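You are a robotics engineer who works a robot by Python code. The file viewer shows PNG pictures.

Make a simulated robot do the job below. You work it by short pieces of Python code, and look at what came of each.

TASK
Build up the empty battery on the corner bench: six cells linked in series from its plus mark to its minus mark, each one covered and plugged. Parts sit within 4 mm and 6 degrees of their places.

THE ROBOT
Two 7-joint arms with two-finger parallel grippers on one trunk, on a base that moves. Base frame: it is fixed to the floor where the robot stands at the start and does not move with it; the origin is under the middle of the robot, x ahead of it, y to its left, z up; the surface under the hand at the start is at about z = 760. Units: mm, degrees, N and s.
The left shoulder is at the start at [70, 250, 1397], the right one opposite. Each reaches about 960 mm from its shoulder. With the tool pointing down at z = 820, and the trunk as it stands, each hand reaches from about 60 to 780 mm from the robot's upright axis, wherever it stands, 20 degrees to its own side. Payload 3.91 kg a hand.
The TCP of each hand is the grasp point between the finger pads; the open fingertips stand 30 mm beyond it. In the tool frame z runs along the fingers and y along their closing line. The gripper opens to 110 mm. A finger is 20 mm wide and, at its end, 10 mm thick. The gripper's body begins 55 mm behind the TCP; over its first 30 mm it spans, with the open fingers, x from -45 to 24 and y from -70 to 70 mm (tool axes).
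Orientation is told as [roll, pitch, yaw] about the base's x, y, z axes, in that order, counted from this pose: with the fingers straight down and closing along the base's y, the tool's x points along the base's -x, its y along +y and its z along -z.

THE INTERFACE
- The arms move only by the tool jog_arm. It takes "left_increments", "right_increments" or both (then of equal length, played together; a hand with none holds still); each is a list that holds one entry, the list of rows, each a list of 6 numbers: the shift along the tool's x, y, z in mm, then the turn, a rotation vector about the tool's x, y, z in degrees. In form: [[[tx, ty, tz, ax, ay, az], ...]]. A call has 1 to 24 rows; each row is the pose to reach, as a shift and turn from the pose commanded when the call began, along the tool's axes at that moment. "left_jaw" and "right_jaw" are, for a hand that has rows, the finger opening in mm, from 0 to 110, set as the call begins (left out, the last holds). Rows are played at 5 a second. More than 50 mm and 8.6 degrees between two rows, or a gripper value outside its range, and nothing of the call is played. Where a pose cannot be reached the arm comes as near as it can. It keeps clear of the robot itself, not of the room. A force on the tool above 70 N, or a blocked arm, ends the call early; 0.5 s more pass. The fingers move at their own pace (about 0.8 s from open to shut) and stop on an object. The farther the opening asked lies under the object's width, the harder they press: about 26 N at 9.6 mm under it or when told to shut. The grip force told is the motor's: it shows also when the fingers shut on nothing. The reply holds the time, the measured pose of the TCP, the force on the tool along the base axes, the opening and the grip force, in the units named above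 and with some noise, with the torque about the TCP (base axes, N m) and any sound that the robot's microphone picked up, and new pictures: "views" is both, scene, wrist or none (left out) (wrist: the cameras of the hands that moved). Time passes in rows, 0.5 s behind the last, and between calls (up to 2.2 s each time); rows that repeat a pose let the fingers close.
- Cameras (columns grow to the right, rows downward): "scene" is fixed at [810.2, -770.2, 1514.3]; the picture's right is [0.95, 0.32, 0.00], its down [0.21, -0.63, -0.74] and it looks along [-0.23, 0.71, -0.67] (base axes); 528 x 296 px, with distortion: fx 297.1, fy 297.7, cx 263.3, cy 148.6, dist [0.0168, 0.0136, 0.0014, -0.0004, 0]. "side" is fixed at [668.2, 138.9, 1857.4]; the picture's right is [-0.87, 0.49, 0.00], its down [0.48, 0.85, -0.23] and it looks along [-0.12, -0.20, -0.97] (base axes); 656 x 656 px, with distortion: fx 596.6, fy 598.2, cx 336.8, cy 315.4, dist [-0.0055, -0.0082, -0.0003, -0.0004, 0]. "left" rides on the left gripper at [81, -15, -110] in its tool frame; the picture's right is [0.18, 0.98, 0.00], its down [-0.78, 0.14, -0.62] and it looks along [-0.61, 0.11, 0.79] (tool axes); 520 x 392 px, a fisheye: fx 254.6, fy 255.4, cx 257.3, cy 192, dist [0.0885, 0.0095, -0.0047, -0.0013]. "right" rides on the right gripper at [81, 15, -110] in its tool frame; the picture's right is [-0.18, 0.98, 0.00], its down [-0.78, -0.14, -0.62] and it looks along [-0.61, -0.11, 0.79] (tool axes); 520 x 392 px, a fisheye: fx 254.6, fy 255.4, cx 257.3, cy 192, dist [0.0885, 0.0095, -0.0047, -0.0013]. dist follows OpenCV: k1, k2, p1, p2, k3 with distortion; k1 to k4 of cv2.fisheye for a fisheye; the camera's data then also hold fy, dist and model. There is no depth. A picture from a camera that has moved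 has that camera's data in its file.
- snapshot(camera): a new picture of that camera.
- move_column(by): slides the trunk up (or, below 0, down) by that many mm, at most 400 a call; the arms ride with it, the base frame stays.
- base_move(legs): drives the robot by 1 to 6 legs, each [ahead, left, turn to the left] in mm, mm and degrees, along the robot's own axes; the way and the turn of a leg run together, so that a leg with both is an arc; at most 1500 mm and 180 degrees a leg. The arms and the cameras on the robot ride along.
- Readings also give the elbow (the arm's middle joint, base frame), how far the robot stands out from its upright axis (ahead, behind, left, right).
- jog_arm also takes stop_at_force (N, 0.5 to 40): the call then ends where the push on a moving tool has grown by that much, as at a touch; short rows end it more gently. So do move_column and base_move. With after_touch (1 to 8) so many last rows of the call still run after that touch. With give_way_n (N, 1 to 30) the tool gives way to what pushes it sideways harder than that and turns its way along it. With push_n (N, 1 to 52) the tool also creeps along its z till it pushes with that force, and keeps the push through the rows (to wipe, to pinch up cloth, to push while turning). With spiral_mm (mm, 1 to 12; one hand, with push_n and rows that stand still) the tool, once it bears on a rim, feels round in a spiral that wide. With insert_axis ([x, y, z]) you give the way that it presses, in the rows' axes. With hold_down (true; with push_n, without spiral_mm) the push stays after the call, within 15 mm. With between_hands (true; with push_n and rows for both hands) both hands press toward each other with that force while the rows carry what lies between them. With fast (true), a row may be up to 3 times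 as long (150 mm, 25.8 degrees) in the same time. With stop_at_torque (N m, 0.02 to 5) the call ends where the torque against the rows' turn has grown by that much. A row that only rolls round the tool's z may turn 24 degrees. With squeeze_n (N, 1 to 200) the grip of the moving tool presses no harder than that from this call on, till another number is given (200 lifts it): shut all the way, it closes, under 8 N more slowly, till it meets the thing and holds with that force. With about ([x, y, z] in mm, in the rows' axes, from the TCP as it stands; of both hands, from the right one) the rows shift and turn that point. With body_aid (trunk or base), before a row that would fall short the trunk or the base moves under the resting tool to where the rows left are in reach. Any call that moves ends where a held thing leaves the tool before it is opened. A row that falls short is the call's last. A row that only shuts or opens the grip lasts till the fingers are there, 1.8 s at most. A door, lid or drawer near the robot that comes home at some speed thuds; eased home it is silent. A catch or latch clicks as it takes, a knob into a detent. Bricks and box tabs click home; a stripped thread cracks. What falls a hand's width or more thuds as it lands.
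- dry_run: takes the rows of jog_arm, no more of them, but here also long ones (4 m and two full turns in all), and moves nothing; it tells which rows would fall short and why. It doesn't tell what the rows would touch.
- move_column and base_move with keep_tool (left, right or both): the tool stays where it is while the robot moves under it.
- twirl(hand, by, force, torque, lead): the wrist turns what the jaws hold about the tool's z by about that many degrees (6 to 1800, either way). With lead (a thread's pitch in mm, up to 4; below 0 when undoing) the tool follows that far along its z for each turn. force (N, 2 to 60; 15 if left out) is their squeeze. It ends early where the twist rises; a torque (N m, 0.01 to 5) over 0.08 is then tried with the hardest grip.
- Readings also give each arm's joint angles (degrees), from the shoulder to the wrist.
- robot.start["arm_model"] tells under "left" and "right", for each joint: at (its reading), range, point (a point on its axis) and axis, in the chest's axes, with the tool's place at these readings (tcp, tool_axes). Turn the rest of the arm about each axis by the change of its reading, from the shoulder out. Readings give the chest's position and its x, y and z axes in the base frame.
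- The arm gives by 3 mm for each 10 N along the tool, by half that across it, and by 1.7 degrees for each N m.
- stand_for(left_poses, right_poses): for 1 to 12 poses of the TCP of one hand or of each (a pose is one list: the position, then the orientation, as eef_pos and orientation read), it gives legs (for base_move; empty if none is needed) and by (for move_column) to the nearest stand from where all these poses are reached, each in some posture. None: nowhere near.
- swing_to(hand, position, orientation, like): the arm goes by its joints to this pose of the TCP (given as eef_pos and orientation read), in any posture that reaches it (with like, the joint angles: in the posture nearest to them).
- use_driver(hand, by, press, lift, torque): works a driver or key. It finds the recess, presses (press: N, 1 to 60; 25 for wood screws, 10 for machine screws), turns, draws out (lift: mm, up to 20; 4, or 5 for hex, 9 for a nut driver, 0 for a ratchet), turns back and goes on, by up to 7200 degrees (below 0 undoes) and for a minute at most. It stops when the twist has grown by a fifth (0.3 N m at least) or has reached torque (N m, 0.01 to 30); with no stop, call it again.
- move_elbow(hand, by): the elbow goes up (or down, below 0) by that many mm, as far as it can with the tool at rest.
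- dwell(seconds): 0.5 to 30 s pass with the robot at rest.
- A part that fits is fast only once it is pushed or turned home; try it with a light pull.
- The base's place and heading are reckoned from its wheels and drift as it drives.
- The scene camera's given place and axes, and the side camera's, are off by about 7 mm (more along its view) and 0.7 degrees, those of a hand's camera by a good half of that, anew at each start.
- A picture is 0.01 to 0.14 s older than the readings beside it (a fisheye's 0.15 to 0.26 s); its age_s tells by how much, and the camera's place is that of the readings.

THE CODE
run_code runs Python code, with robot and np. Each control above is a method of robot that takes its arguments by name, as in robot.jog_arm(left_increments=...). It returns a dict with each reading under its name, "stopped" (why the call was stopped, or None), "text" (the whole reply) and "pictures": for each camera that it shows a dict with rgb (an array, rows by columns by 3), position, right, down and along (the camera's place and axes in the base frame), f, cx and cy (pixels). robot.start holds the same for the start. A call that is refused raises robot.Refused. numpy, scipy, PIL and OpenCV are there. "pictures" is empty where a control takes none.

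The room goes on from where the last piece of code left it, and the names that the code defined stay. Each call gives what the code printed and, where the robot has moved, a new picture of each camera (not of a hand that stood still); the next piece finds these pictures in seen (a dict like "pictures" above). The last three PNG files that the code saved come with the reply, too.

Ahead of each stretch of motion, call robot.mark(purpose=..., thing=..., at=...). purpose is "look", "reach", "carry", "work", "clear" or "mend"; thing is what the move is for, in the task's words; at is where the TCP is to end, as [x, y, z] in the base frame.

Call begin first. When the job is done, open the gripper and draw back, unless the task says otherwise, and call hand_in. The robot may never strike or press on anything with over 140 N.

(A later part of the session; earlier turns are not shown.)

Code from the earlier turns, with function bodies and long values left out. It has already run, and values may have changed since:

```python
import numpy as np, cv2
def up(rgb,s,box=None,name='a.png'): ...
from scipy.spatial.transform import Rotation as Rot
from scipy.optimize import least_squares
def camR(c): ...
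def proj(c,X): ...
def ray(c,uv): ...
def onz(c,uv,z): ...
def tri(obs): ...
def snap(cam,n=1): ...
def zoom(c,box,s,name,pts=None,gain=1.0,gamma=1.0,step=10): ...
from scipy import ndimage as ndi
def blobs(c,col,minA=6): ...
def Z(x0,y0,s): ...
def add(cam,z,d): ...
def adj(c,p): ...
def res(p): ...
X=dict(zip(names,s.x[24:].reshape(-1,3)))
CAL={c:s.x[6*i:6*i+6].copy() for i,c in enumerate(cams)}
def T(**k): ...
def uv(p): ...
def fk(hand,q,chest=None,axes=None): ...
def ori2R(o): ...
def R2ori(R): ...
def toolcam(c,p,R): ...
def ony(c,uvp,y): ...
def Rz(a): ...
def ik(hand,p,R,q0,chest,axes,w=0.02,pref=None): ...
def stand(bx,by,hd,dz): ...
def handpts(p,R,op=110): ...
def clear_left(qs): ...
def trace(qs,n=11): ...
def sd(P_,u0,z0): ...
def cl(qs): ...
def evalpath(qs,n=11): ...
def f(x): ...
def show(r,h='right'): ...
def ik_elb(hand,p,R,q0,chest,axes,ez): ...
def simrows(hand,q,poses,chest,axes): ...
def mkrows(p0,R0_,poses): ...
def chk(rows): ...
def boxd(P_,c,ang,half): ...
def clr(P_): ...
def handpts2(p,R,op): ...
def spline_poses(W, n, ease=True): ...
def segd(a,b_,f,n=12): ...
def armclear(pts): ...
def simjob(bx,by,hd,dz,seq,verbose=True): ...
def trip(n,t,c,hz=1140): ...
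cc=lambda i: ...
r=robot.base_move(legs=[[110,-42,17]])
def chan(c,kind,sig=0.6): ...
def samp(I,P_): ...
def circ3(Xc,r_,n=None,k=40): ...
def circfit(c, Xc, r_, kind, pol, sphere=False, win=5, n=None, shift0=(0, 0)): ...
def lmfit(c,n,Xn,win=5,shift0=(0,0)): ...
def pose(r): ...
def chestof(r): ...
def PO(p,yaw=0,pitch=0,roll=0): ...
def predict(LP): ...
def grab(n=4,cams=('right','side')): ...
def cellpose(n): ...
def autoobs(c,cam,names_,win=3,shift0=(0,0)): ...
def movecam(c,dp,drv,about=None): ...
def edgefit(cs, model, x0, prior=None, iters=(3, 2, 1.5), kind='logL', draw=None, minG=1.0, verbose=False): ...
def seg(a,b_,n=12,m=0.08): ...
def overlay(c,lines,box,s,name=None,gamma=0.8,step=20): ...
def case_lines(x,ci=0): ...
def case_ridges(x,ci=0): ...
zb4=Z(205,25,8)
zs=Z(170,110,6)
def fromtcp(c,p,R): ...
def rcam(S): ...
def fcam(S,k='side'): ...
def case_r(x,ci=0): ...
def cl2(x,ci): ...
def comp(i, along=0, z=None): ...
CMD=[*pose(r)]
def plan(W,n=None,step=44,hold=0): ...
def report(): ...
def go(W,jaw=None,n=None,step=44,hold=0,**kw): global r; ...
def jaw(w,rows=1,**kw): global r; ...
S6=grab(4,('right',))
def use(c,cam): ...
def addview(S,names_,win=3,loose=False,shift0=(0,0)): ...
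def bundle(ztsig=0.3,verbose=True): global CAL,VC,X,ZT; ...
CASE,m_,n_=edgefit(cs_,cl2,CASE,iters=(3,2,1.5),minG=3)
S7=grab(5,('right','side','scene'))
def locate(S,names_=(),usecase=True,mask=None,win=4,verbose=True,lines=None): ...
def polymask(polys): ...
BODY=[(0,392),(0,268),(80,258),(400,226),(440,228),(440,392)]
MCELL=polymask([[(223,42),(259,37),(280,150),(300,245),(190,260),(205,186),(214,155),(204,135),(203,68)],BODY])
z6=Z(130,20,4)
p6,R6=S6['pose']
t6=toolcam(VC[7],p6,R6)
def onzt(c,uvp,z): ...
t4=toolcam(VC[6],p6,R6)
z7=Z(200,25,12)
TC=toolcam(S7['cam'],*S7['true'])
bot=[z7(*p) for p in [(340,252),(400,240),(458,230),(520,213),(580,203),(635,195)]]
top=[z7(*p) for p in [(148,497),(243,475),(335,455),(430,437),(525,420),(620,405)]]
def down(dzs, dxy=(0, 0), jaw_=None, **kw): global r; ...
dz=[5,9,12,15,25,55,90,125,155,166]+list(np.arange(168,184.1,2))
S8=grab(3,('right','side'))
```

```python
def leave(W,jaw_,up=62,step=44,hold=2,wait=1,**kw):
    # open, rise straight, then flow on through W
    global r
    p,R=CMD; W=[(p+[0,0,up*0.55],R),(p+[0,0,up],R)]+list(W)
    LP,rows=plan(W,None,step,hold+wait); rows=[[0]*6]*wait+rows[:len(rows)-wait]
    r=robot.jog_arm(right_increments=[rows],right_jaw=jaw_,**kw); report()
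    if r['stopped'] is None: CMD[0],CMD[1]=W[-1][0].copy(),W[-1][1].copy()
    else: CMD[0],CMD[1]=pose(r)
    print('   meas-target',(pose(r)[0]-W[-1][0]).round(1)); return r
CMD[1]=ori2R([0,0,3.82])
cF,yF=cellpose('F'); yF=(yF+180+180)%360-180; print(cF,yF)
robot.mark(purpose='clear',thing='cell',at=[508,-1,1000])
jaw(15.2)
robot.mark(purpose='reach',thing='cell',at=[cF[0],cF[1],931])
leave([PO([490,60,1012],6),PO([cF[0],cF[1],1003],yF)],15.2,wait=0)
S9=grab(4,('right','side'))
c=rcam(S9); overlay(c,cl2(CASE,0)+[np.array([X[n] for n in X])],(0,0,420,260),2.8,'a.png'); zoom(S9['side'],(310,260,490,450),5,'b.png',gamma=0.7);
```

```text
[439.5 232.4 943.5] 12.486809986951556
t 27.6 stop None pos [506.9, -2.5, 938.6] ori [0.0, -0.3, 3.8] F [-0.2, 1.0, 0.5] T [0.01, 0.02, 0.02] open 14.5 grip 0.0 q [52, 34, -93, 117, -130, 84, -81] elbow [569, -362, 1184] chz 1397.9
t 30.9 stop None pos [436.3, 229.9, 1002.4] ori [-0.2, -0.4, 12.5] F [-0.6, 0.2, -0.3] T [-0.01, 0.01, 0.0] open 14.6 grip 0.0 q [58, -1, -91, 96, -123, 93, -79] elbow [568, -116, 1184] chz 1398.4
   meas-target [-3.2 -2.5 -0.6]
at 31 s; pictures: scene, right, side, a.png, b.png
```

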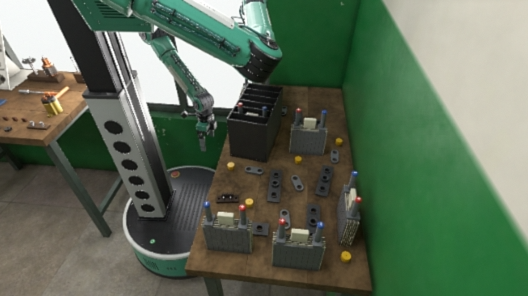

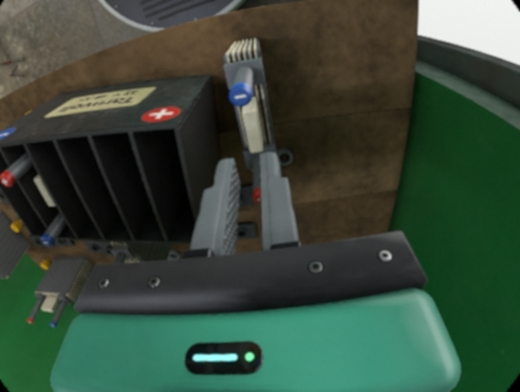

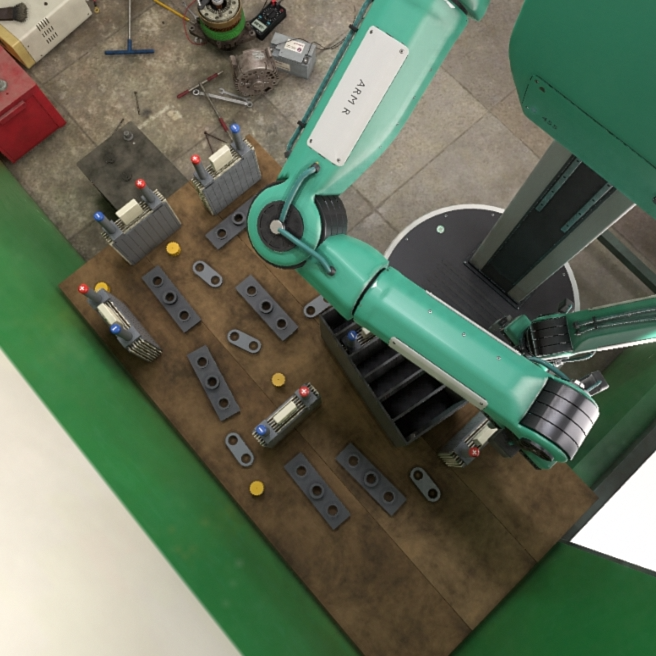

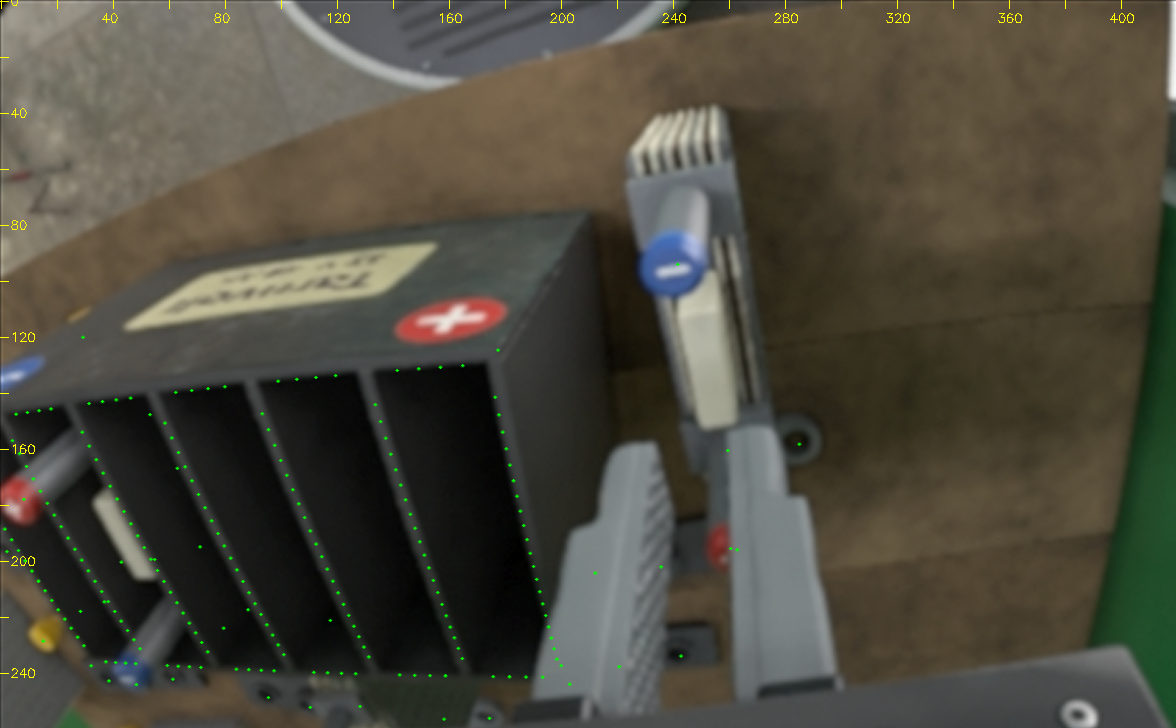

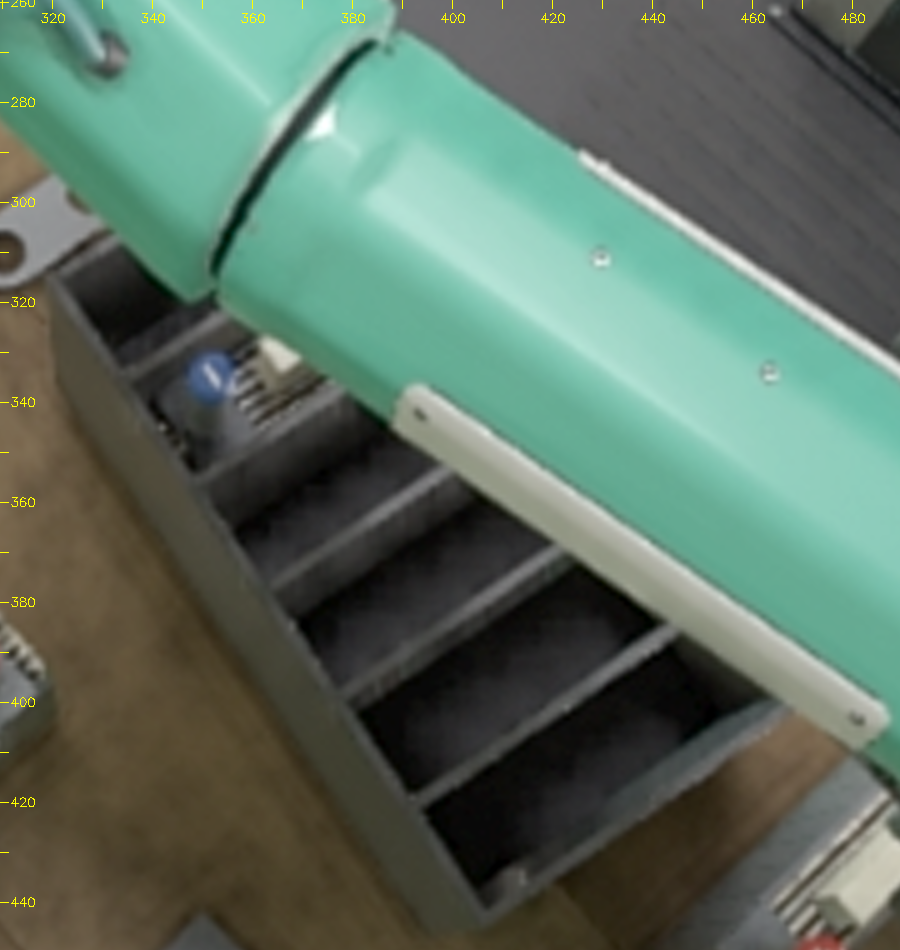

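```python
ZCAP=943.5
def cellrel(S,col,yaw,guess):
    # returns cell centre in the frame of the reading of S
    c=rcam(S); d=Rz(yaw)@[1,0,0]; g=np.r_[guess[:2],ZCAP]-42.9*d
    f_=circfit(c,g,7.55,col,-1,True,6); cap=onz(c,f_[0],ZCAP)[0]
    print('cap r',round(f_[1],2),'score',round(f_[2],1),'shift from map',(cap-g).round(1)); return cap+42.9*d
def fixori(k=0.8):
    Rm=pose(r)[1]; dv=Rot.from_matrix(Rm@CMD[1].T).as_rotvec(); CMD[1]=Rot.from_rotvec(k*dv).as_matrix()@CMD[1]
fixori()
cc_=cellrel(S9,'b',yF,cF); pm_=S9['pose'][0]
tgt=np.r_[CMD[0][:2]+cc_[:2]-pm_[:2],931.5]; print(cc_,tgt)
robot.mark(purpose='reach',thing='cell',at=tgt.tolist())
go([PO(tgt+[0,0,42],yF),PO(tgt,yF)],jaw=26,n=5)
jaw(0)
S10=grab(3,('right',))
def inhand(S,col):
    c=toolcam(rcam(S),*S['pose']); f_=circfit(c,[43,0,-12.5],7.55,col,-1,True,7); v=ray(c,f_[0])[0]
    z=-(ZCAP-S['zgrip']); P_=c['position']+v*(z-c['position'][2])/v[2]; print('cap in tool',P_.round(2).tolist(),'r',round(f_[1],2)); return P_
S10['zgrip']=S10['pose'][0][2]; inhand(S10,'b')
zoom(S10['right'],(160,20,340,220),4,'a.png',gamma=0.8,step=20);
```

```text
cap r 7.66 score 4.1 shift from map [ 0.1 -1.   0. ]
[439.6 231.4 943.5] [442.7 233.8 931.5]
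t 32.3 stop None pos [441.2, 230.6, 930.0] ori [-0.1, 0.1, 12.5] F [0.1, 0.5, 0.5] T [-0.01, -0.03, -0.02] open 26.1 grip 0.1 q [54, -2, -95, 89, -126, 86, -82] elbow [553, -122, 1158] chz 1398.4
   meas-target [-1.5 -3.2 -1.5]
t 32.9 stop None pos [440.8, 231.0, 930.3] ori [-0.1, 0.2, 12.5] F [-0.1, 1.8, -0.2] T [0.03, 0.03, -0.05] open 11.7 grip 25.9 q [54, -2, -95, 89, -126, 86, -82] elbow [553, -122, 1158] chz 1398.4
cap in tool [44.65, -0.04, -13.2] r 7.72
at 33 s; pictures: scene, right, side, a.png
```

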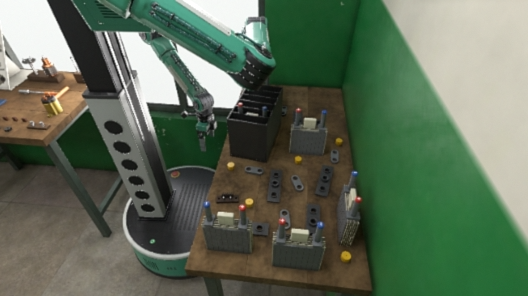

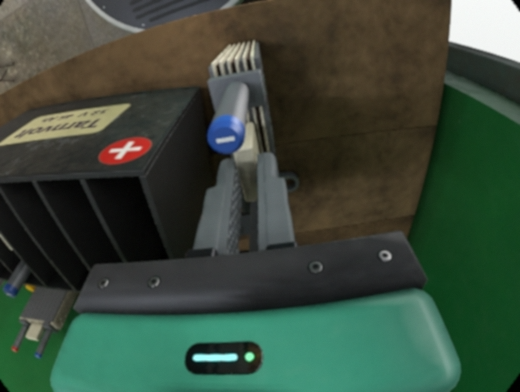

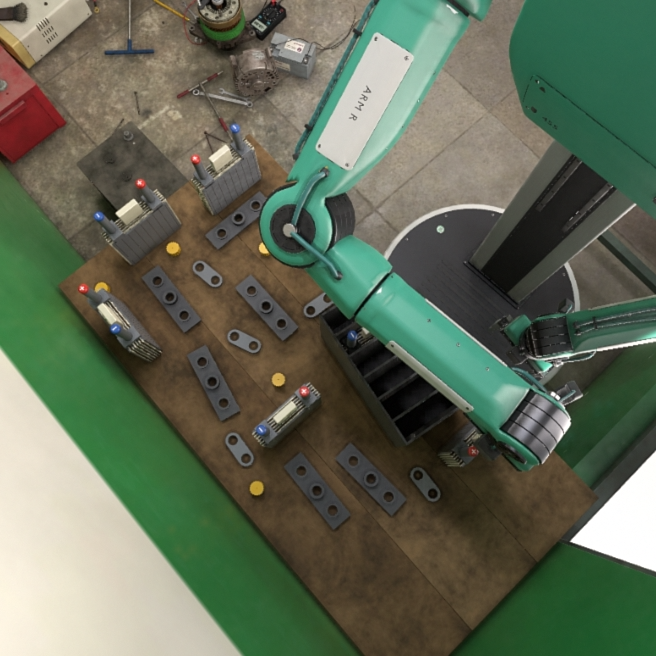

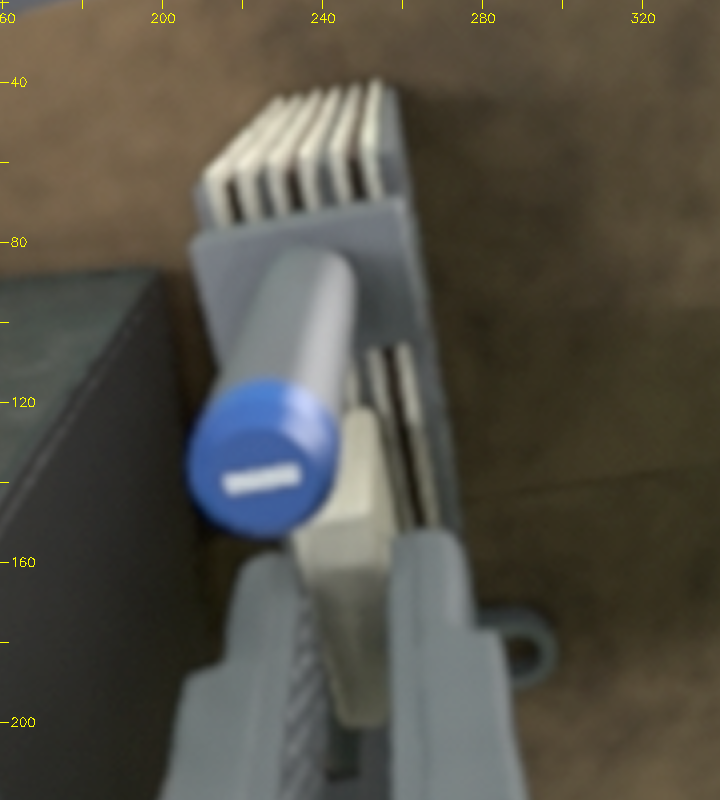

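```python
def sync(): CMD[0]=pose(r)[0].copy()
sync()
t=comp(2,1.7+1,1111); print(t)
W=[PO([441,231.5,1000],12.5),PO([444,230,1085],11.5),PO([457,207,1120],9),PO([489,140,1122],4.8),PO(t,CASE[3])]
predict(plan(W,hold=2,step=40)[0])
robot.mark(purpose='carry',thing='cell',at=comp(2,1.7,938).tolist())
go(W,hold=2,step=40)
S11=grab(5,('right','side'))
def bottomedge(S,zb):
    # separators' lower tips: fit their lateral centre and the near edge, in the tool frame
    TC=toolcam(rcam(S),*S['pose']); TC['rgb']=S['right']['rgb']; I=chan(TC,'L')
    best=[]
    ys=np.arange(-3,3.01,.05); zz=zb-np.array([10,16,22,28,36])
    def sc(y0,x0=62.):
        on=np.array([[x0,y0+k*5.04,z] for k in np.arange(-2.5,3) for z in zz]); off=np.array([[x0,y0+k*5.04,z] for k in np.arange(-2,3) for z in zz])
        return samp(I,proj(TC,on)).mean()-samp(I,proj(TC,off)).mean()
    y0=ys[np.argmax([sc(y) for y in ys])]
    xs=np.arange(57,68,.1); prof=[samp(I,proj(TC,np.array([[x_,y0+k*5.04,zb] for k in np.arange(-2.5,3)]))).mean() for x_ in xs]
    prof=np.array(prof); g=np.gradient(prof); k=np.argmin(g); 
    return xs[k],y0
print('ref D',bottomedge(S7,171))
zb=S10['zgrip']-760; print('F',bottomedge(S11,zb))
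def alignreport(S,i,zb,lm):
    locate(S,lm,mask=MCELL); p_,R_=S['true']; xe,y0=bottomedge(S,zb)
    near=p_+R_@[xe-XE0,y0,zb]+Rz(CASE[3])@[62,0,0]   # middle of the cell's bottom
    d=Rz(CASE[3]).T@(comp(i)-near); print('bottom above rim',round(-d[2],1),'needed shift along, across',d[:2].round(2).tolist(),'true ori',R2ori(R_).round(2).tolist())
    c=S['cam']; o=overlay(c,cl2(CASE,0)+[p_+np.array([[xe,y0+k*5.04,zb] for k in np.arange(-2.5,3)])@R_.T],(190,15,310,105),8,'a.png',gamma=0.7,step=10)
    return (Rz(CASE[3])@np.r_[d[:2],0])[:2]
XE0=bottomedge(S7,171)[0]-62.0
print('ref'); alignreport(S7,5,171,'P2 K3a K3m K3b L1a L1b L2a L3a K2a K2m K2b'.split())
dxy=alignreport(S11,2,zb,'P5 L5a L5b K6a K6m K6b'.split()[:0]); print(dxy)
```

```text
[ 500.6  117.9 1111. ]
rows 11 ikerr 0.0 armclear 111 q [  64.   16.  -80.  115. -112.  103.  -72.] elbow [ 616. -227. 1228.]
t 35.6 stop None pos [500.6, 118.3, 1113.0] ori [0.1, 0.2, 4.2] F [-1.0, -0.2, -13.9] T [0.0, -0.03, -0.03] open 11.8 grip 26.5 q [70, 16, -85, 116, -108, 97, -70] elbow [630, -225, 1267] chz 1398.6
   meas-target [-0.   0.4  2. ]
ref D (np.float64(61.500000000000064), np.float64(0.19999999999998863))
F (np.float64(63.50000000000009), np.float64(-0.6500000000000083))
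ref
locate [0.56, 0.43, 1.24, 0.28, -0.13, 0.1] (0.25, 152) {}
bottom above rim 10.7 needed shift along, across [-0.23, -0.36] true ori [0.07, -0.55, 4.0]
locate [-0.28, 1.14, -1.01, -0.32, -0.55, 0.03] (0.26, 137) {}
bottom above rim 11.7 needed shift along, across [-1.49, 0.35] true ori [-0.26, -0.33, 4.23]
[-1.5  0.2]
at 36 s; pictures: scene, right, side, a.png
```

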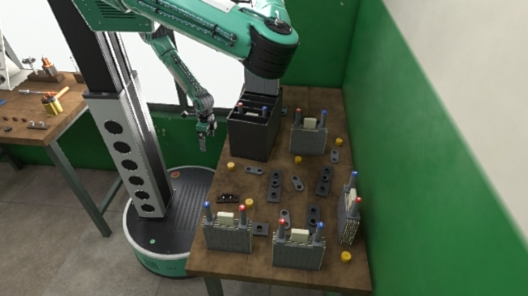

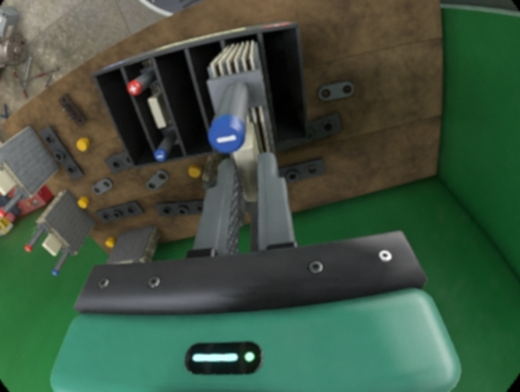

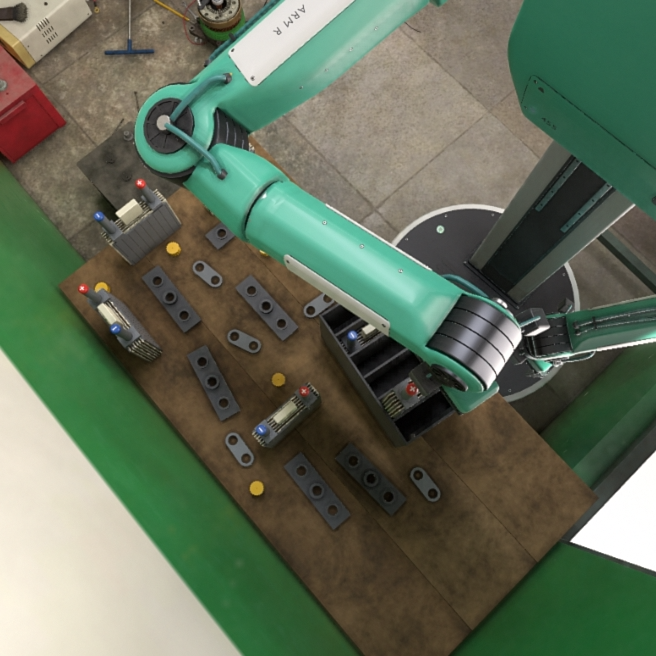

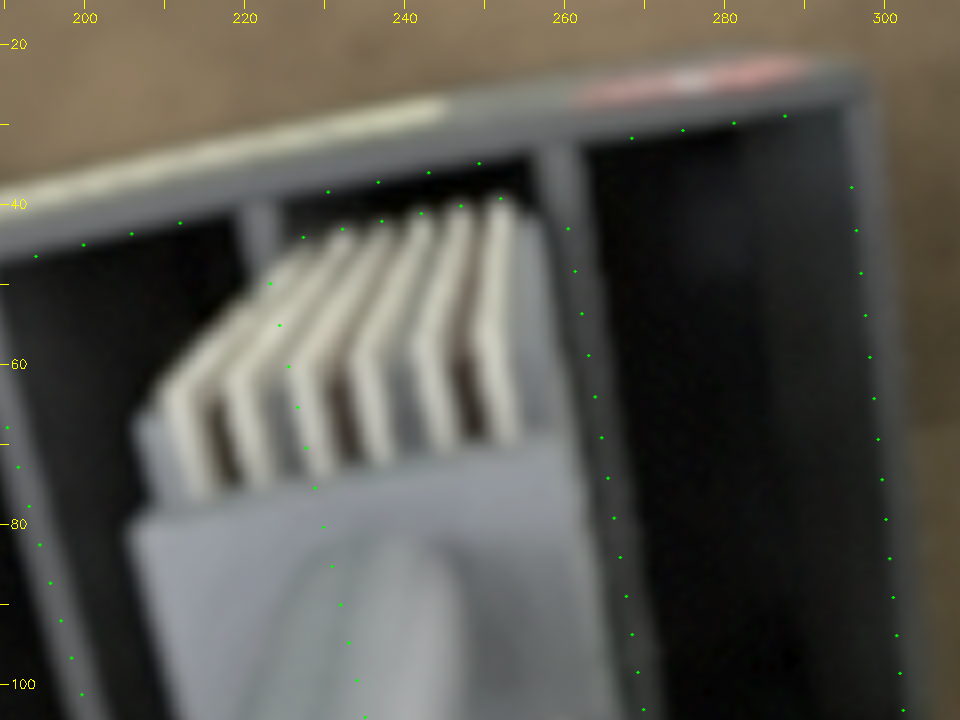

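```python
def insert(dxy,travel,dyaw=0,F=10):
    global r
    p,R=CMD; R2_=Rz(dyaw)@R
    dzs=[3,7,11,15,25,55,90,125,travel-14,travel-5]+list(np.arange(travel-2.5,travel+13,2.))
    LP=[(p+np.array([dxy[0],dxy[1],-d]),R2_) for d in dzs]
    r=robot.jog_arm(right_increments=[mkrows(p,R,LP)],stop_at_force=F); report()
    CMD[0]=pose(r)[0].copy(); CMD[1]=R2_
insert(dxy+[-0.3,0],1113-938,-0.3)
S12=grab(2,('right',))
```

```text
t 43.9 stop stopped in row 14 (right hand): the force on the tool changed by as much as was asked; the commanded pose now lies on the row's line, as far along as the tool got pos [499.4, 118.7, 940.2] ori [-0.1, 0.1, 3.6] F [-0.3, -0.2, -12.3] T [-0.06, 0.05, 0.02] open 11.8 grip 25.5 q [58, 16, -97, 103, -124, 82, -75] elbow [596, -236, 1192] chz 1398.5
   >> ["stopped in row 14 (right hand): the force on the tool changed by as much as was asked; the commanded pose now lies on the row's line, as far along as the tool got"]
at 44 s; pictures: scene, right, side
```

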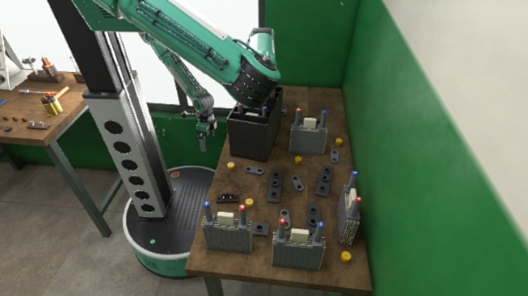

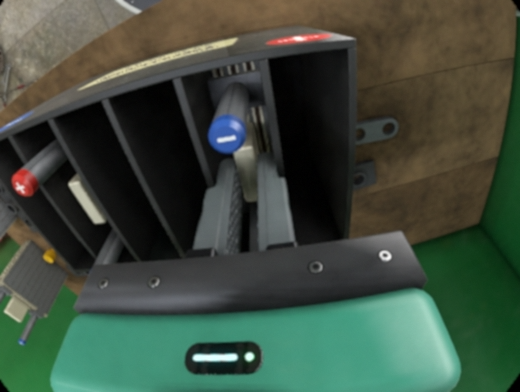

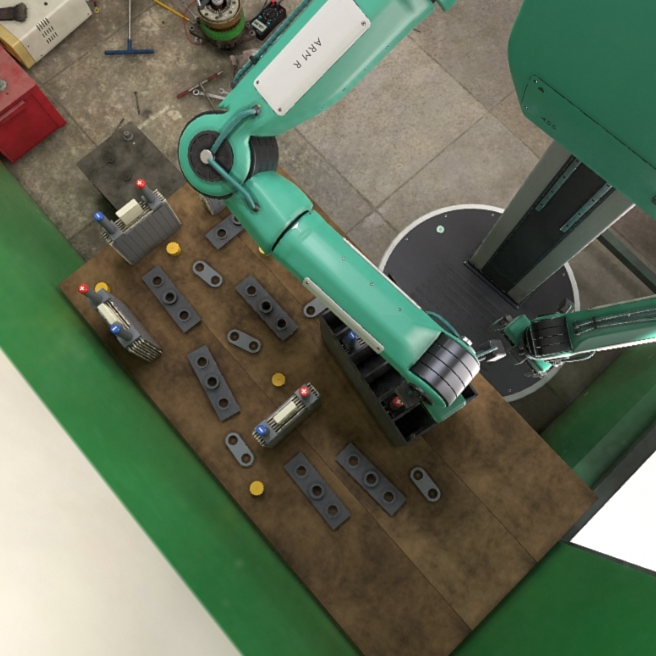

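```python
MIN=polymask([[(195,55),(275,50),(300,245),(185,260)],BODY])
locate(S8,mask=MIN); print(S8['true'][0][2]-931); locate(S12,mask=MIN); print(S12['true'][0][2]-930.3)
assert abs(S12['true'][0][2]-930.3-(S8['true'][0][2]-931))<3
def yaw_near(n,lo=-90):
    c_,y=cellpose(n); return c_,(y-lo)%180+lo
cE,yE=yaw_near('E'); print(cE,yE)
robot.mark(purpose='clear',thing='cell',at=(CMD[0]+[0,0,62]).tolist())
jaw(15.2)
robot.mark(purpose='reach',thing='cell',at=[cE[0],cE[1],931])
leave([PO([560,98,1012],6),PO([cE[0],cE[1],1003],yE)],15.2,wait=0)
S13=grab(4,('right','side'))
cc_=cellrel(S13,'r',yE,cE)
```

```text
locate [0.16, -2.62, -0.25, 0.78, 0.07, 0.28] (0.22, 111) {}
7.454839182363571
locate [0.82, 0.84, -1.75, -0.71, 0.13, -0.02] (0.15, 100) {}
8.146871505294143
[699.9  45.8 943.6] 12.107187227388849
t 44.8 stop None pos [498.3, 120.2, 940.0] ori [-0.1, 0.4, 3.6] F [0.1, -1.6, 0.7] T [0.0, 0.04, -0.03] open 14.7 grip 0.0 q [58, 16, -97, 103, -124, 82, -76] elbow [593, -234, 1189] chz 1398.9
t 48.1 stop None pos [700.5, 48.0, 1001.9] ori [-0.2, 0.1, 12.4] F [-0.5, 0.5, 0.2] T [-0.05, 0.03, 0.02] open 14.9 grip 0.2 q [69, 28, -91, 91, -109, 80, -111] elbow [624, -308, 1266] chz 1398.2
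   meas-target [ 0.6  2.2 -1.1]
cap r 7.49 score 5.4 shift from map [-0.3  0.3  0. ]
at 48 s; pictures: scene, right, side
```

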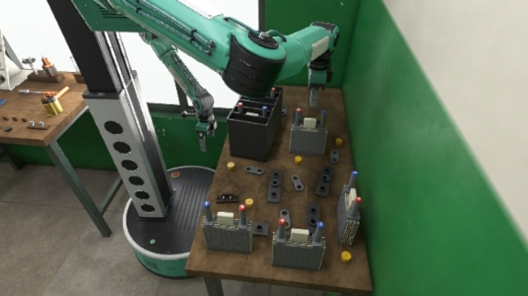

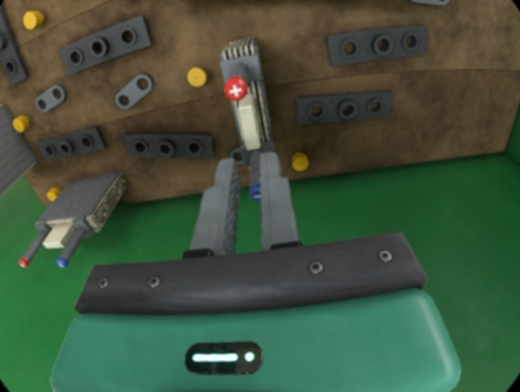

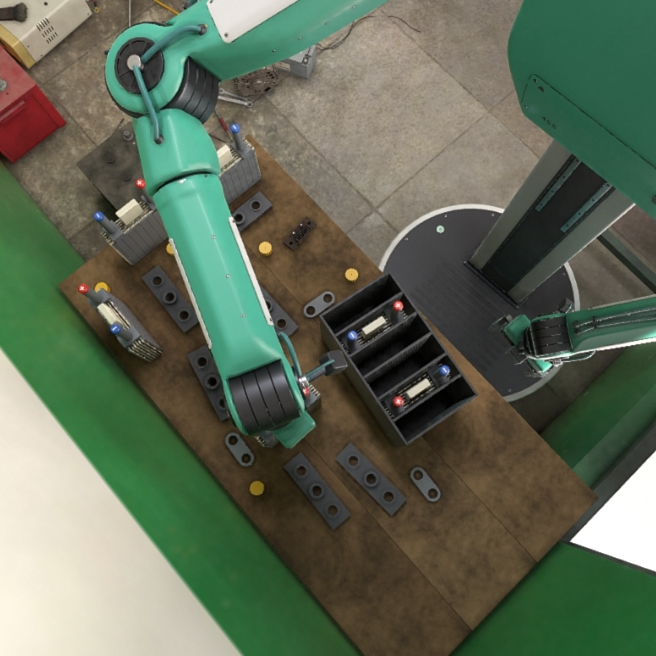

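```python
def grasp_cell(S,cc_,yaw,col):
    fixori(0.6)
    tgt=np.r_[CMD[0][:2]+cc_[:2]-S['pose'][0][:2],931.5+CMD[0][2]-S['pose'][0][2]-0.5]
    robot.mark(purpose='reach',thing='cell',at=tgt.tolist())
    go([PO(tgt+[0,0,42],yaw),PO(tgt,yaw)],jaw=26,n=5)
    assert r['stopped'] is None
    jaw(0); assert 10.5<r['right_opening']<13
    G=grab(3,('right',)); G['zgrip']=G['pose'][0][2]; G['off']=inhand(G,col)[0]-42.9; sync(); return G
G=grasp_cell(S13,cc_,yE,'r')
t=comp(1,G['off'],1111); p_=CMD[0]; print(t)
W=[PO(p_+[0,0,60],yE),PO([690,62,1080],11),PO([640,115,1138],8),PO([540,155,1140],4.5),PO(t+[2,0,14],CASE[3]),PO(t,CASE[3])]
predict(plan(W,hold=2,step=40)[0])
robot.mark(purpose='carry',thing='cell',at=comp(1,G['off'],938).tolist())
go(W,hold=2,step=40)
S14=grab(5,('right','side'))
dxy=alignreport(S14,1,G['zgrip']-760,[]); print(dxy)
```

```text
t 49.3 stop None pos [698.3, 45.7, 929.7] ori [0.1, 0.1, 12.0] F [0.0, 0.9, -0.2] T [0.0, -0.01, 0.0] open 25.7 grip 0.0 q [64, 26, -93, 85, -113, 73, -113] elbow [612, -297, 1234] chz 1398.2
   meas-target [-0.6  1.9 -2.4]
t 49.9 stop None pos [698.1, 45.8, 929.9] ori [0.1, 0.2, 12.1] F [0.4, -0.3, 0.0] T [-0.02, 0.02, 0.04] open 12.1 grip 25.6 q [64, 26, -93, 85, -113, 73, -113] elbow [612, -297, 1234] chz 1398.2
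cap in tool [42.48, 0.26, -13.6] r 7.55
[ 494.9  157.5 1111. ]
rows 14 ikerr 0.0 armclear 147 q [  74.   11.  -89.  110. -106.   93.  -69.] elbow [ 636. -185. 1287.]
t 54.0 stop None pos [495.8, 156.9, 1114.3] ori [0.3, 0.1, 4.0] F [0.5, 0.3, -14.2] T [-0.01, 0.03, 0.01] open 12.2 grip 26.4 q [74, 11, -89, 110, -106, 93, -69] elbow [634, -189, 1287] chz 1397.4
   meas-target [ 0.9 -0.6  3.3]
locate [-0.6, 1.77, 1.29, -0.02, 0.07, 0.02] (0.24, 130) {}
bottom above rim 16.2 needed shift along, across [0.31, -2.15] true ori [0.28, 0.17, 4.02]
[ 0.5 -2.1]
at 54 s; pictures: scene, right, side, a.png
```

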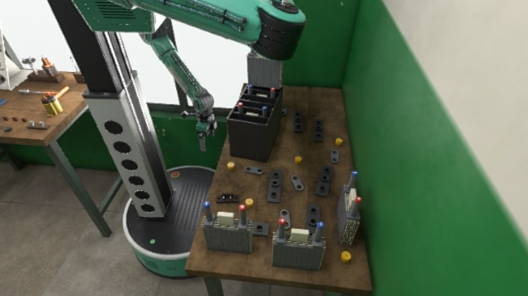

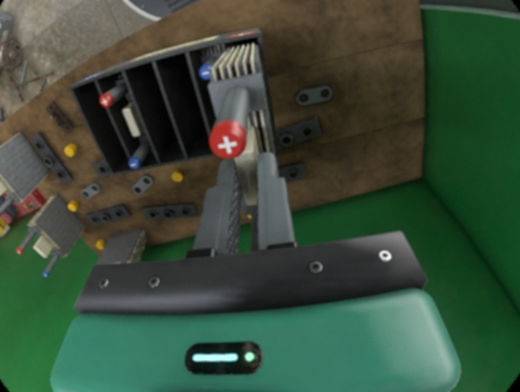

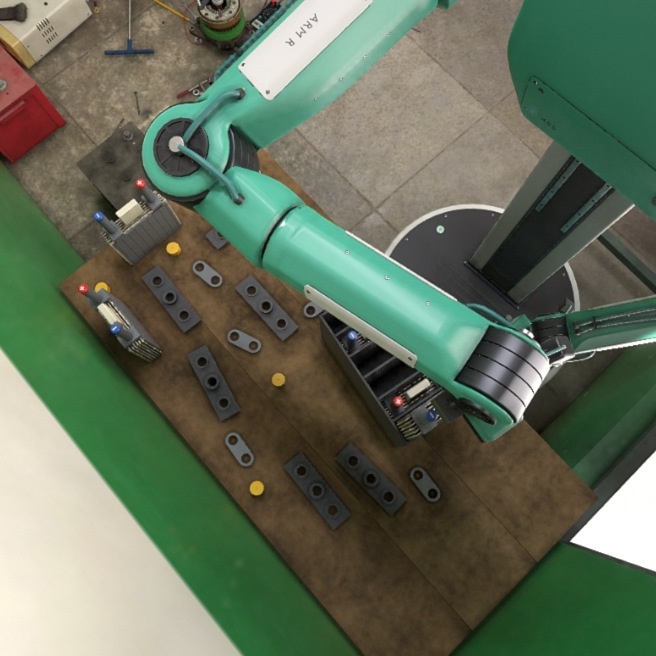

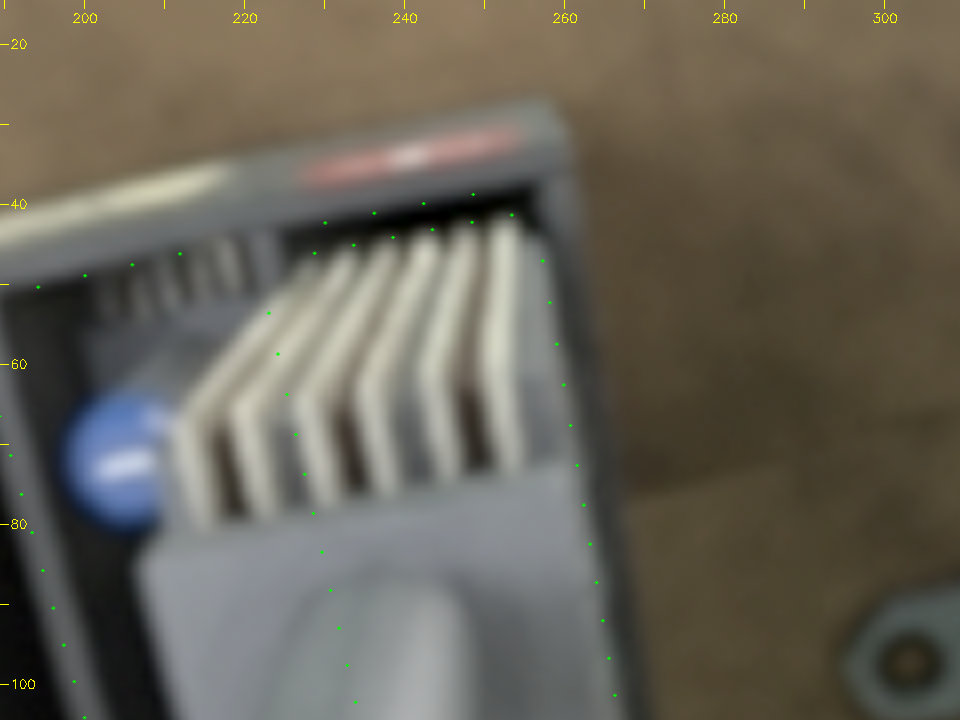

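```python
def bottomedge(S,zb):
    TC=toolcam(rcam(S),*S['pose']); I=chan(TC,'L'); ks=np.arange(-2.5,3); y0=0.; xe=62.
    for it in range(4):
        xs=np.arange(57,68,.05); prof=np.array([samp(I,proj(TC,np.array([[x_,y0+k*5.04,zb] for k in ks]))).mean() for x_ in xs])
        xe=xs[np.argmin(ndi.gaussian_filter1d(prof,6,order=1))]
        ys=np.arange(-3,3.01,.05); zz=zb-np.array([12,16,20,25,30])
        def sc(y_):
            on=np.array([[xe,y_+k*5.04,z] for k in ks for z in zz]); off=np.array([[xe,y_+k*5.04,z] for k in np.arange(-2,3) for z in zz])
            return samp(I,proj(TC,on)).mean()-samp(I,proj(TC,off)).mean()
        y0=ys[np.argmax([sc(y) for y in ys])]
    return round(xe,2),round(y0,2)
print(bottomedge(S7,171),bottomedge(S11,170.3),bottomedge(S14,169.9))
XE0=bottomedge(S7,171)[0]-62.0
alignreport(S7,5,171,[]); alignreport(S11,2,170.3,[])
dxy=alignreport(S14,1,G['zgrip']-760,[]); print(dxy)
```

```text
(np.float64(61.55), np.float64(0.05)) (np.float64(63.1), np.float64(-0.1)) (np.float64(60.55), np.float64(-0.1))
locate [0.92, -0.41, 0.89, 0.51, -0.02, 0.08] (0.21, 130) {}
bottom above rim 10.4 needed shift along, across [-0.24, -0.08] true ori [0.31, -0.46, 3.98]
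locate [-0.28, 1.14, -1.01, -0.32, -0.55, 0.03] (0.26, 137) {}
bottom above rim 11.7 needed shift along, across [-1.93, -0.21] true ori [-0.26, -0.33, 4.23]
locate [-0.6, 1.77, 1.29, -0.02, 0.07, 0.02] (0.24, 130) {}
bottom above rim 16.2 needed shift along, across [-0.49, -1.71] true ori [0.28, 0.17, 4.02]
[-0.4 -1.7]
at 54 s; pictures: a.png
```

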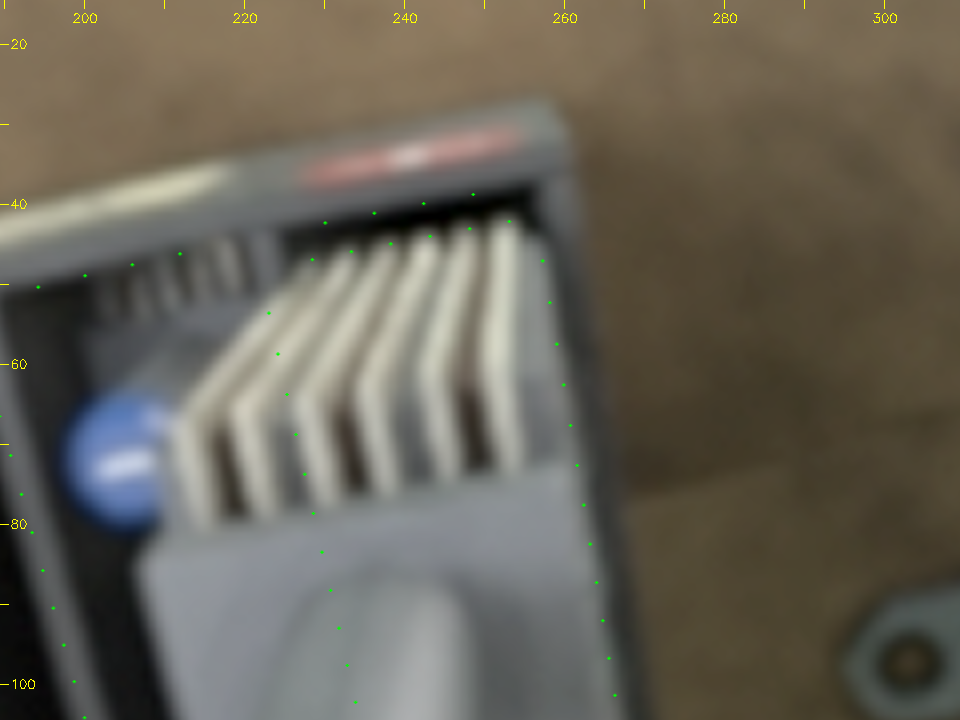

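```python
def corners(S,i):
    # lateral places of the two walls of compartment i near the near wall, from brightness profiles (tool frame)
    p_,R_=S['true']; c=S['cam']; I=chan(c,'L',0.5); out=[]
    ys=np.arange(-26,26,.05); prof=np.array([samp(I,proj(c,np.array([comp(i,a)+Rz(CASE[3])@[0,y,0] for a in(-62,-61.5,-61)]))).mean() for y in ys]) 
    g=ndi.gaussian_filter1d(prof,4,order=1)
    a=ys[(ys>-21)&(ys<-15)][np.argmin(g[(ys>-21)&(ys<-15)])]; b_=ys[(ys>15)&(ys<21)][np.argmax(g[(ys>15)&(ys<21)])]
    return round(a,2),round(b_,2),round((a+b_)/2,2)
print(corners(S7,5),corners(S11,2),corners(S14,1))
z14=Z(190,15,8); TC=toolcam(S14['cam'],*S14['true'])
print(onz(TC,[z14(280,232),z14(535,187)],186.1),onz(TC,[z14(312,260),z14(505,220)],169.9))
p_,R_=S14['true']; print(R_.T@(comp(1,-64)-p_),R_.T@(comp(1)-p_))
```

```text
(np.float64(-17.8), np.float64(17.3), np.float64(-0.25)) (np.float64(-17.0), np.float64(17.15), np.float64(0.08)) (np.float64(-16.65), np.float64(18.15), np.float64(0.75))
[[ 63.5 -18.  186.1]
 [ 63.   16.3 186.1]] [[ 60.5 -12.7 169.9]
 [ 60.8  12.1 169.9]]
[ 63.5  -1.9 186.1] [ -0.5  -2.1 185.9]
at 54 s; pictures: none, as the robot has not moved
```

```python
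def align(S,i,zb):
    d=alignreport(S,i,zb,[]); a=corners(S,i); print('corners',a)
    return d+(Rz(CASE[3])@[0,a[2],0])[:2], CASE[3]-R2ori(S['true'][1])[2]
dxy=(Rz(CASE[3])@[-0.4,-0.9,0])[:2]
insert(dxy,S14['true'][0][2]-G['zgrip']-8,-0.2)
S15=grab(2,('right',)); locate(S15,mask=MIN); print(S15['true'][0][2]-G['zgrip'])
```

```text
t 62.4 stop stopped in row 14 (right hand): the force on the tool changed by as much as was asked; the commanded pose now lies on the row's line, as far along as the tool got pos [496.6, 157.2, 938.3] ori [0.2, 0.3, 3.5] F [-1.0, 0.5, -13.1] T [-0.02, -0.07, -0.04] open 12.2 grip 25.9 q [62, 10, -101, 98, -120, 79, -74] elbow [601, -192, 1206] chz 1397.3
   >> ["stopped in row 14 (right hand): the force on the tool changed by as much as was asked; the commanded pose now lies on the row's line, as far along as the tool got"]
locate [-0.63, 2.26, 5.47, 0.8, -0.01, -0.08] (0.15, 87) {}
13.86528868164487
at 62 s; pictures: scene, right, side
```

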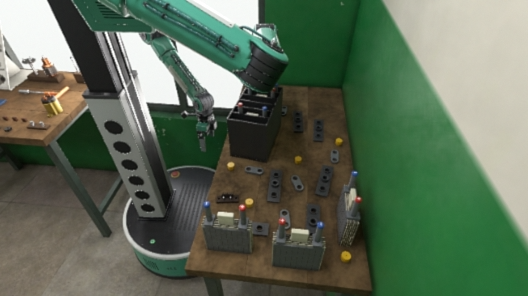

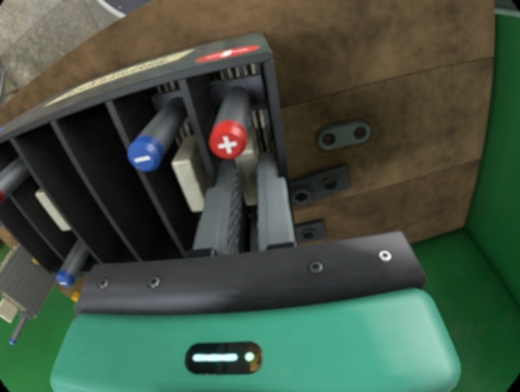

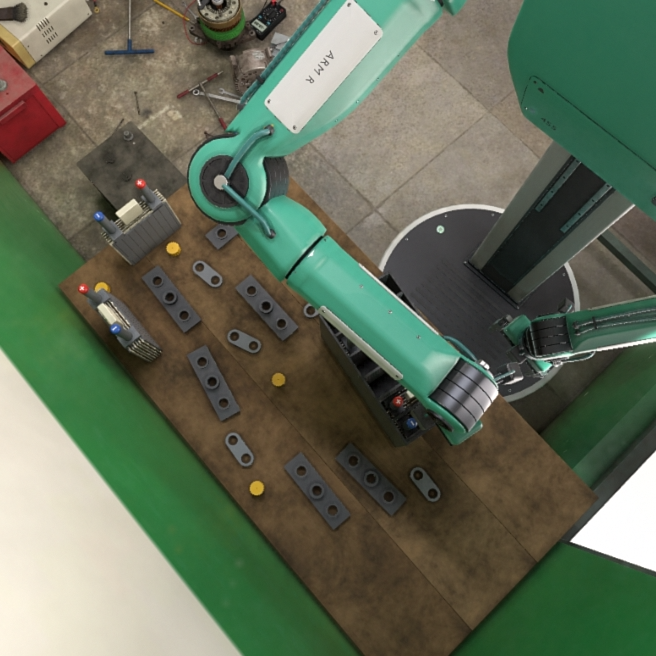

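```python
cB,yB=yaw_near('B'); print(cB,yB)
robot.mark(purpose='clear',thing='cell',at=(CMD[0]+[0,0,62]).tolist())
jaw(15.2)
W=[PO([540,95,1022],5),PO([700,-230,1022],10),PO([cB[0],cB[1],1003],yB)]
predict(plan([(CMD[0]+[0,0,62],CMD[1])]+W,step=48)[0])
robot.mark(purpose='reach',thing='cell',at=[cB[0],cB[1],931])
leave(W,15.2,wait=0,step=48)
S16=grab(4,('right','side'))
cc_=cellrel(S16,'r',yB,cB)
```

```text
[ 768.6 -387.6  943.5] 12.460253460090811
t 63.0 stop None pos [493.6, 157.5, 940.2] ori [0.4, -0.3, 3.6] F [-1.3, 0.2, 1.2] T [-0.01, -0.04, 0.01] open 14.7 grip 0.0 q [62, 10, -101, 98, -120, 79, -73] elbow [602, -190, 1207] chz 1397.3
rows 19 ikerr 0.0 armclear 118 q [  71.   73.  -96.   90.  -96.   65. -157.] elbow [ 484. -566. 1350.]
t 68.0 stop None pos [765.5, -387.3, 999.9] ori [0.3, 0.4, 12.4] F [0.0, 0.3, 0.6] T [-0.01, 0.01, 0.01] open 15.0 grip 0.0 q [70, 74, -96, 91, -96, 66, -157] elbow [479, -569, 1349] chz 1393.7
   meas-target [-3.1  0.3 -3.1]
cap r 7.54 score 5.1 shift from map [-2.3  2.6  0. ]
at 68 s; pictures: scene, right, side
```

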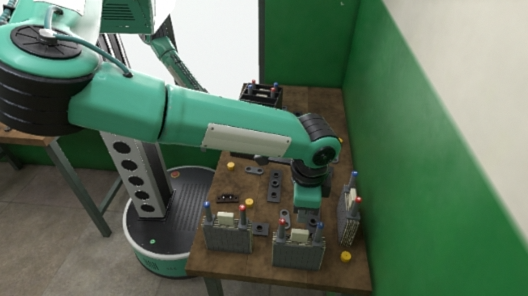

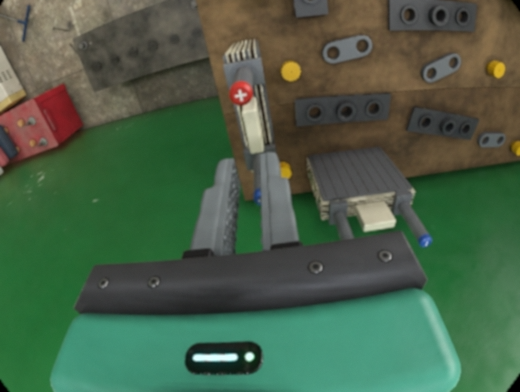

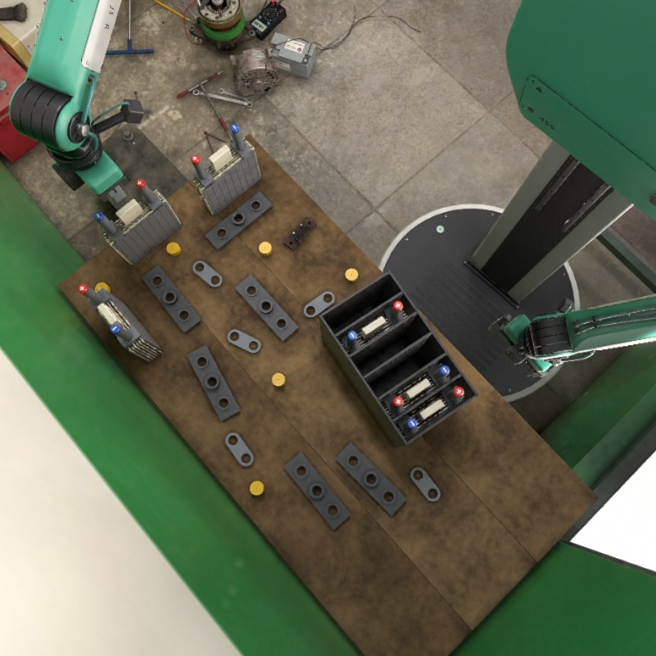

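```python
locate(S16,'P1 P4 K2a K2m K2b K3a K3m K3b K4a K4m K4b L1a L1b L2a L2b L4a L4b Br Cb'.split(),usecase=False,win=5)
print(S16['true'][0],R2ori(S16['true'][1]),CMD[0],R2ori(CMD[1]))
locate(S13,'P1 P2 P4 P5 K2a K2m K2b K3a K3m K3b K4a K4m K4b K5a K5m K5b K6a K6m K6b L1a L1b L2a L2b Er Cb Cr'.split(),usecase=False,win=4)
def cellrel2(S,col,yaw,guess):
    c=S['cam']; d=Rz(yaw)@[1,0,0]; g=np.r_[guess[:2],ZCAP]-42.9*d
    f_=circfit(c,g,7.55,col,-1,True,6); cap=onz(c,f_[0],ZCAP)[0]
    print('cap r',round(f_[1],2),'shift from map',(cap-g).round(1)); return cap+42.9*d
cc_=cellrel2(S16,'r',yB,cB)
```

```text
locate [2.03, -2.61, 0.71, 0.13, -0.03, 0.1]  {}
[ 767.5 -389.9 1000.6] [ 0.4  0.3 12.5] [ 768.6 -387.6 1003. ] [ 0.   0.  12.5]
locate [0.12, -0.27, 0.91, 0.07, 0.12, 0.06]  {}
cap r 7.54 shift from map [-0. -0.  0.]
at 68 s; pictures: none, as the robot has not moved
```

```python
def retrue(S,k=0.7):
    # put my bookkeeping of the commanded pose onto the located pose
    CMD[0]=S['true'][0].copy(); dv=Rot.from_matrix(S['true'][1]@CMD[1].T).as_rotvec(); CMD[1]=Rot.from_rotvec(k*dv).as_matrix()@CMD[1]
def grasp_cell(S,cc_,yaw,col,lm):
    retrue(S); tgt=np.r_[cc_[:2],931.5]
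    robot.mark(purpose='reach',thing='cell',at=tgt.tolist())
    go([PO(tgt+[0,0,42],yaw),PO(tgt,yaw)],jaw=26,n=5)
    assert r['stopped'] is None
    jaw(0); assert 10.5<r['right_opening']<13
    G=grab(3,('right',)); locate(G,lm,usecase=False,win=5); G['zgrip']=G['true'][0][2]; G['off']=inhand(G,col)[0]-42.9; retrue(G,0.3); return G
G=grasp_cell(S16,cc_,yB,'r','P1 K2a K2m K2b K3m K3b K4a K4m L1a L1b L2a L2b P4'.split())
t=comp(3,G['off'],1111); p_=CMD[0]; print(G['zgrip'],t)
W=[PO(p_+[0,0,55],yB),PO([745,-335,1060],11.5),PO([670,-170,1140],9),PO([560,20,1145],5),PO(t+[4,-3,26],CASE[3]),PO(t,CASE[3])]
predict(plan(W,hold=2,step=44)[0])
robot.mark(purpose='carry',thing='cell',at=comp(3,G['off'],938).tolist())
go(W,hold=2,step=44)
S17=grab(5,('right','side'))
dxy,dyaw=align(S17,3,G['zgrip']-760); print(dxy,dyaw)
```

```text
t 69.5 stop None pos [768.4, -386.1, 931.9] ori [0.0, -0.2, 12.4] F [0.9, -0.3, -0.4] T [0.02, 0.04, 0.01] open 25.9 grip 0.1 q [64, 68, -98, 84, -97, 58, -157] elbow [500, -550, 1323] chz 1397.6
   meas-target [-0.2  1.5  0.4]
t 70.0 stop None pos [768.1, -386.6, 933.6] ori [-0.1, -0.1, 12.4] F [0.2, -1.4, 0.2] T [-0.07, -0.02, 0.08] open 11.9 grip 25.7 q [65, 68, -98, 84, -97, 58, -157] elbow [498, -549, 1325] chz 1397.6
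locate [0.61, 1.81, 0.62, 0.03, 0.03, 0.02]  {'P1': [0.2, 0.6]}
cap in tool [43.82, 0.24, -9.28] r 7.5
934.2218354573228 [ 501.5   78.  1111. ]
rows 19 ikerr 0.0 armclear 279 q [  77.   22.  -94.  120. -104.   89.  -68.] elbow [ 645. -264. 1313.]
t 75.1 stop None pos [501.0, 76.4, 1107.8] ori [0.1, -0.1, 3.8] F [-0.3, -0.4, -13.9] T [-0.03, 0.02, 0.01] open 12.0 grip 26.5 q [77, 22, -94, 121, -105, 89, -68] elbow [643, -265, 1316] chz 1397.8
   meas-target [-0.5 -1.6 -3.2]
locate [-0.46, 1.19, 0.88, 0.0, -0.04, 0.04] (0.28, 123) {}
bottom above rim 4.6 needed shift along, across [0.68, 0.21] true ori [0.1, -0.14, 3.84]
corners (np.float64(-18.65), np.float64(17.65), np.float64(-0.5))
[ 0.7 -0.2] -0.0163304928666963
at 75 s; pictures: scene, right, side, a.png
```

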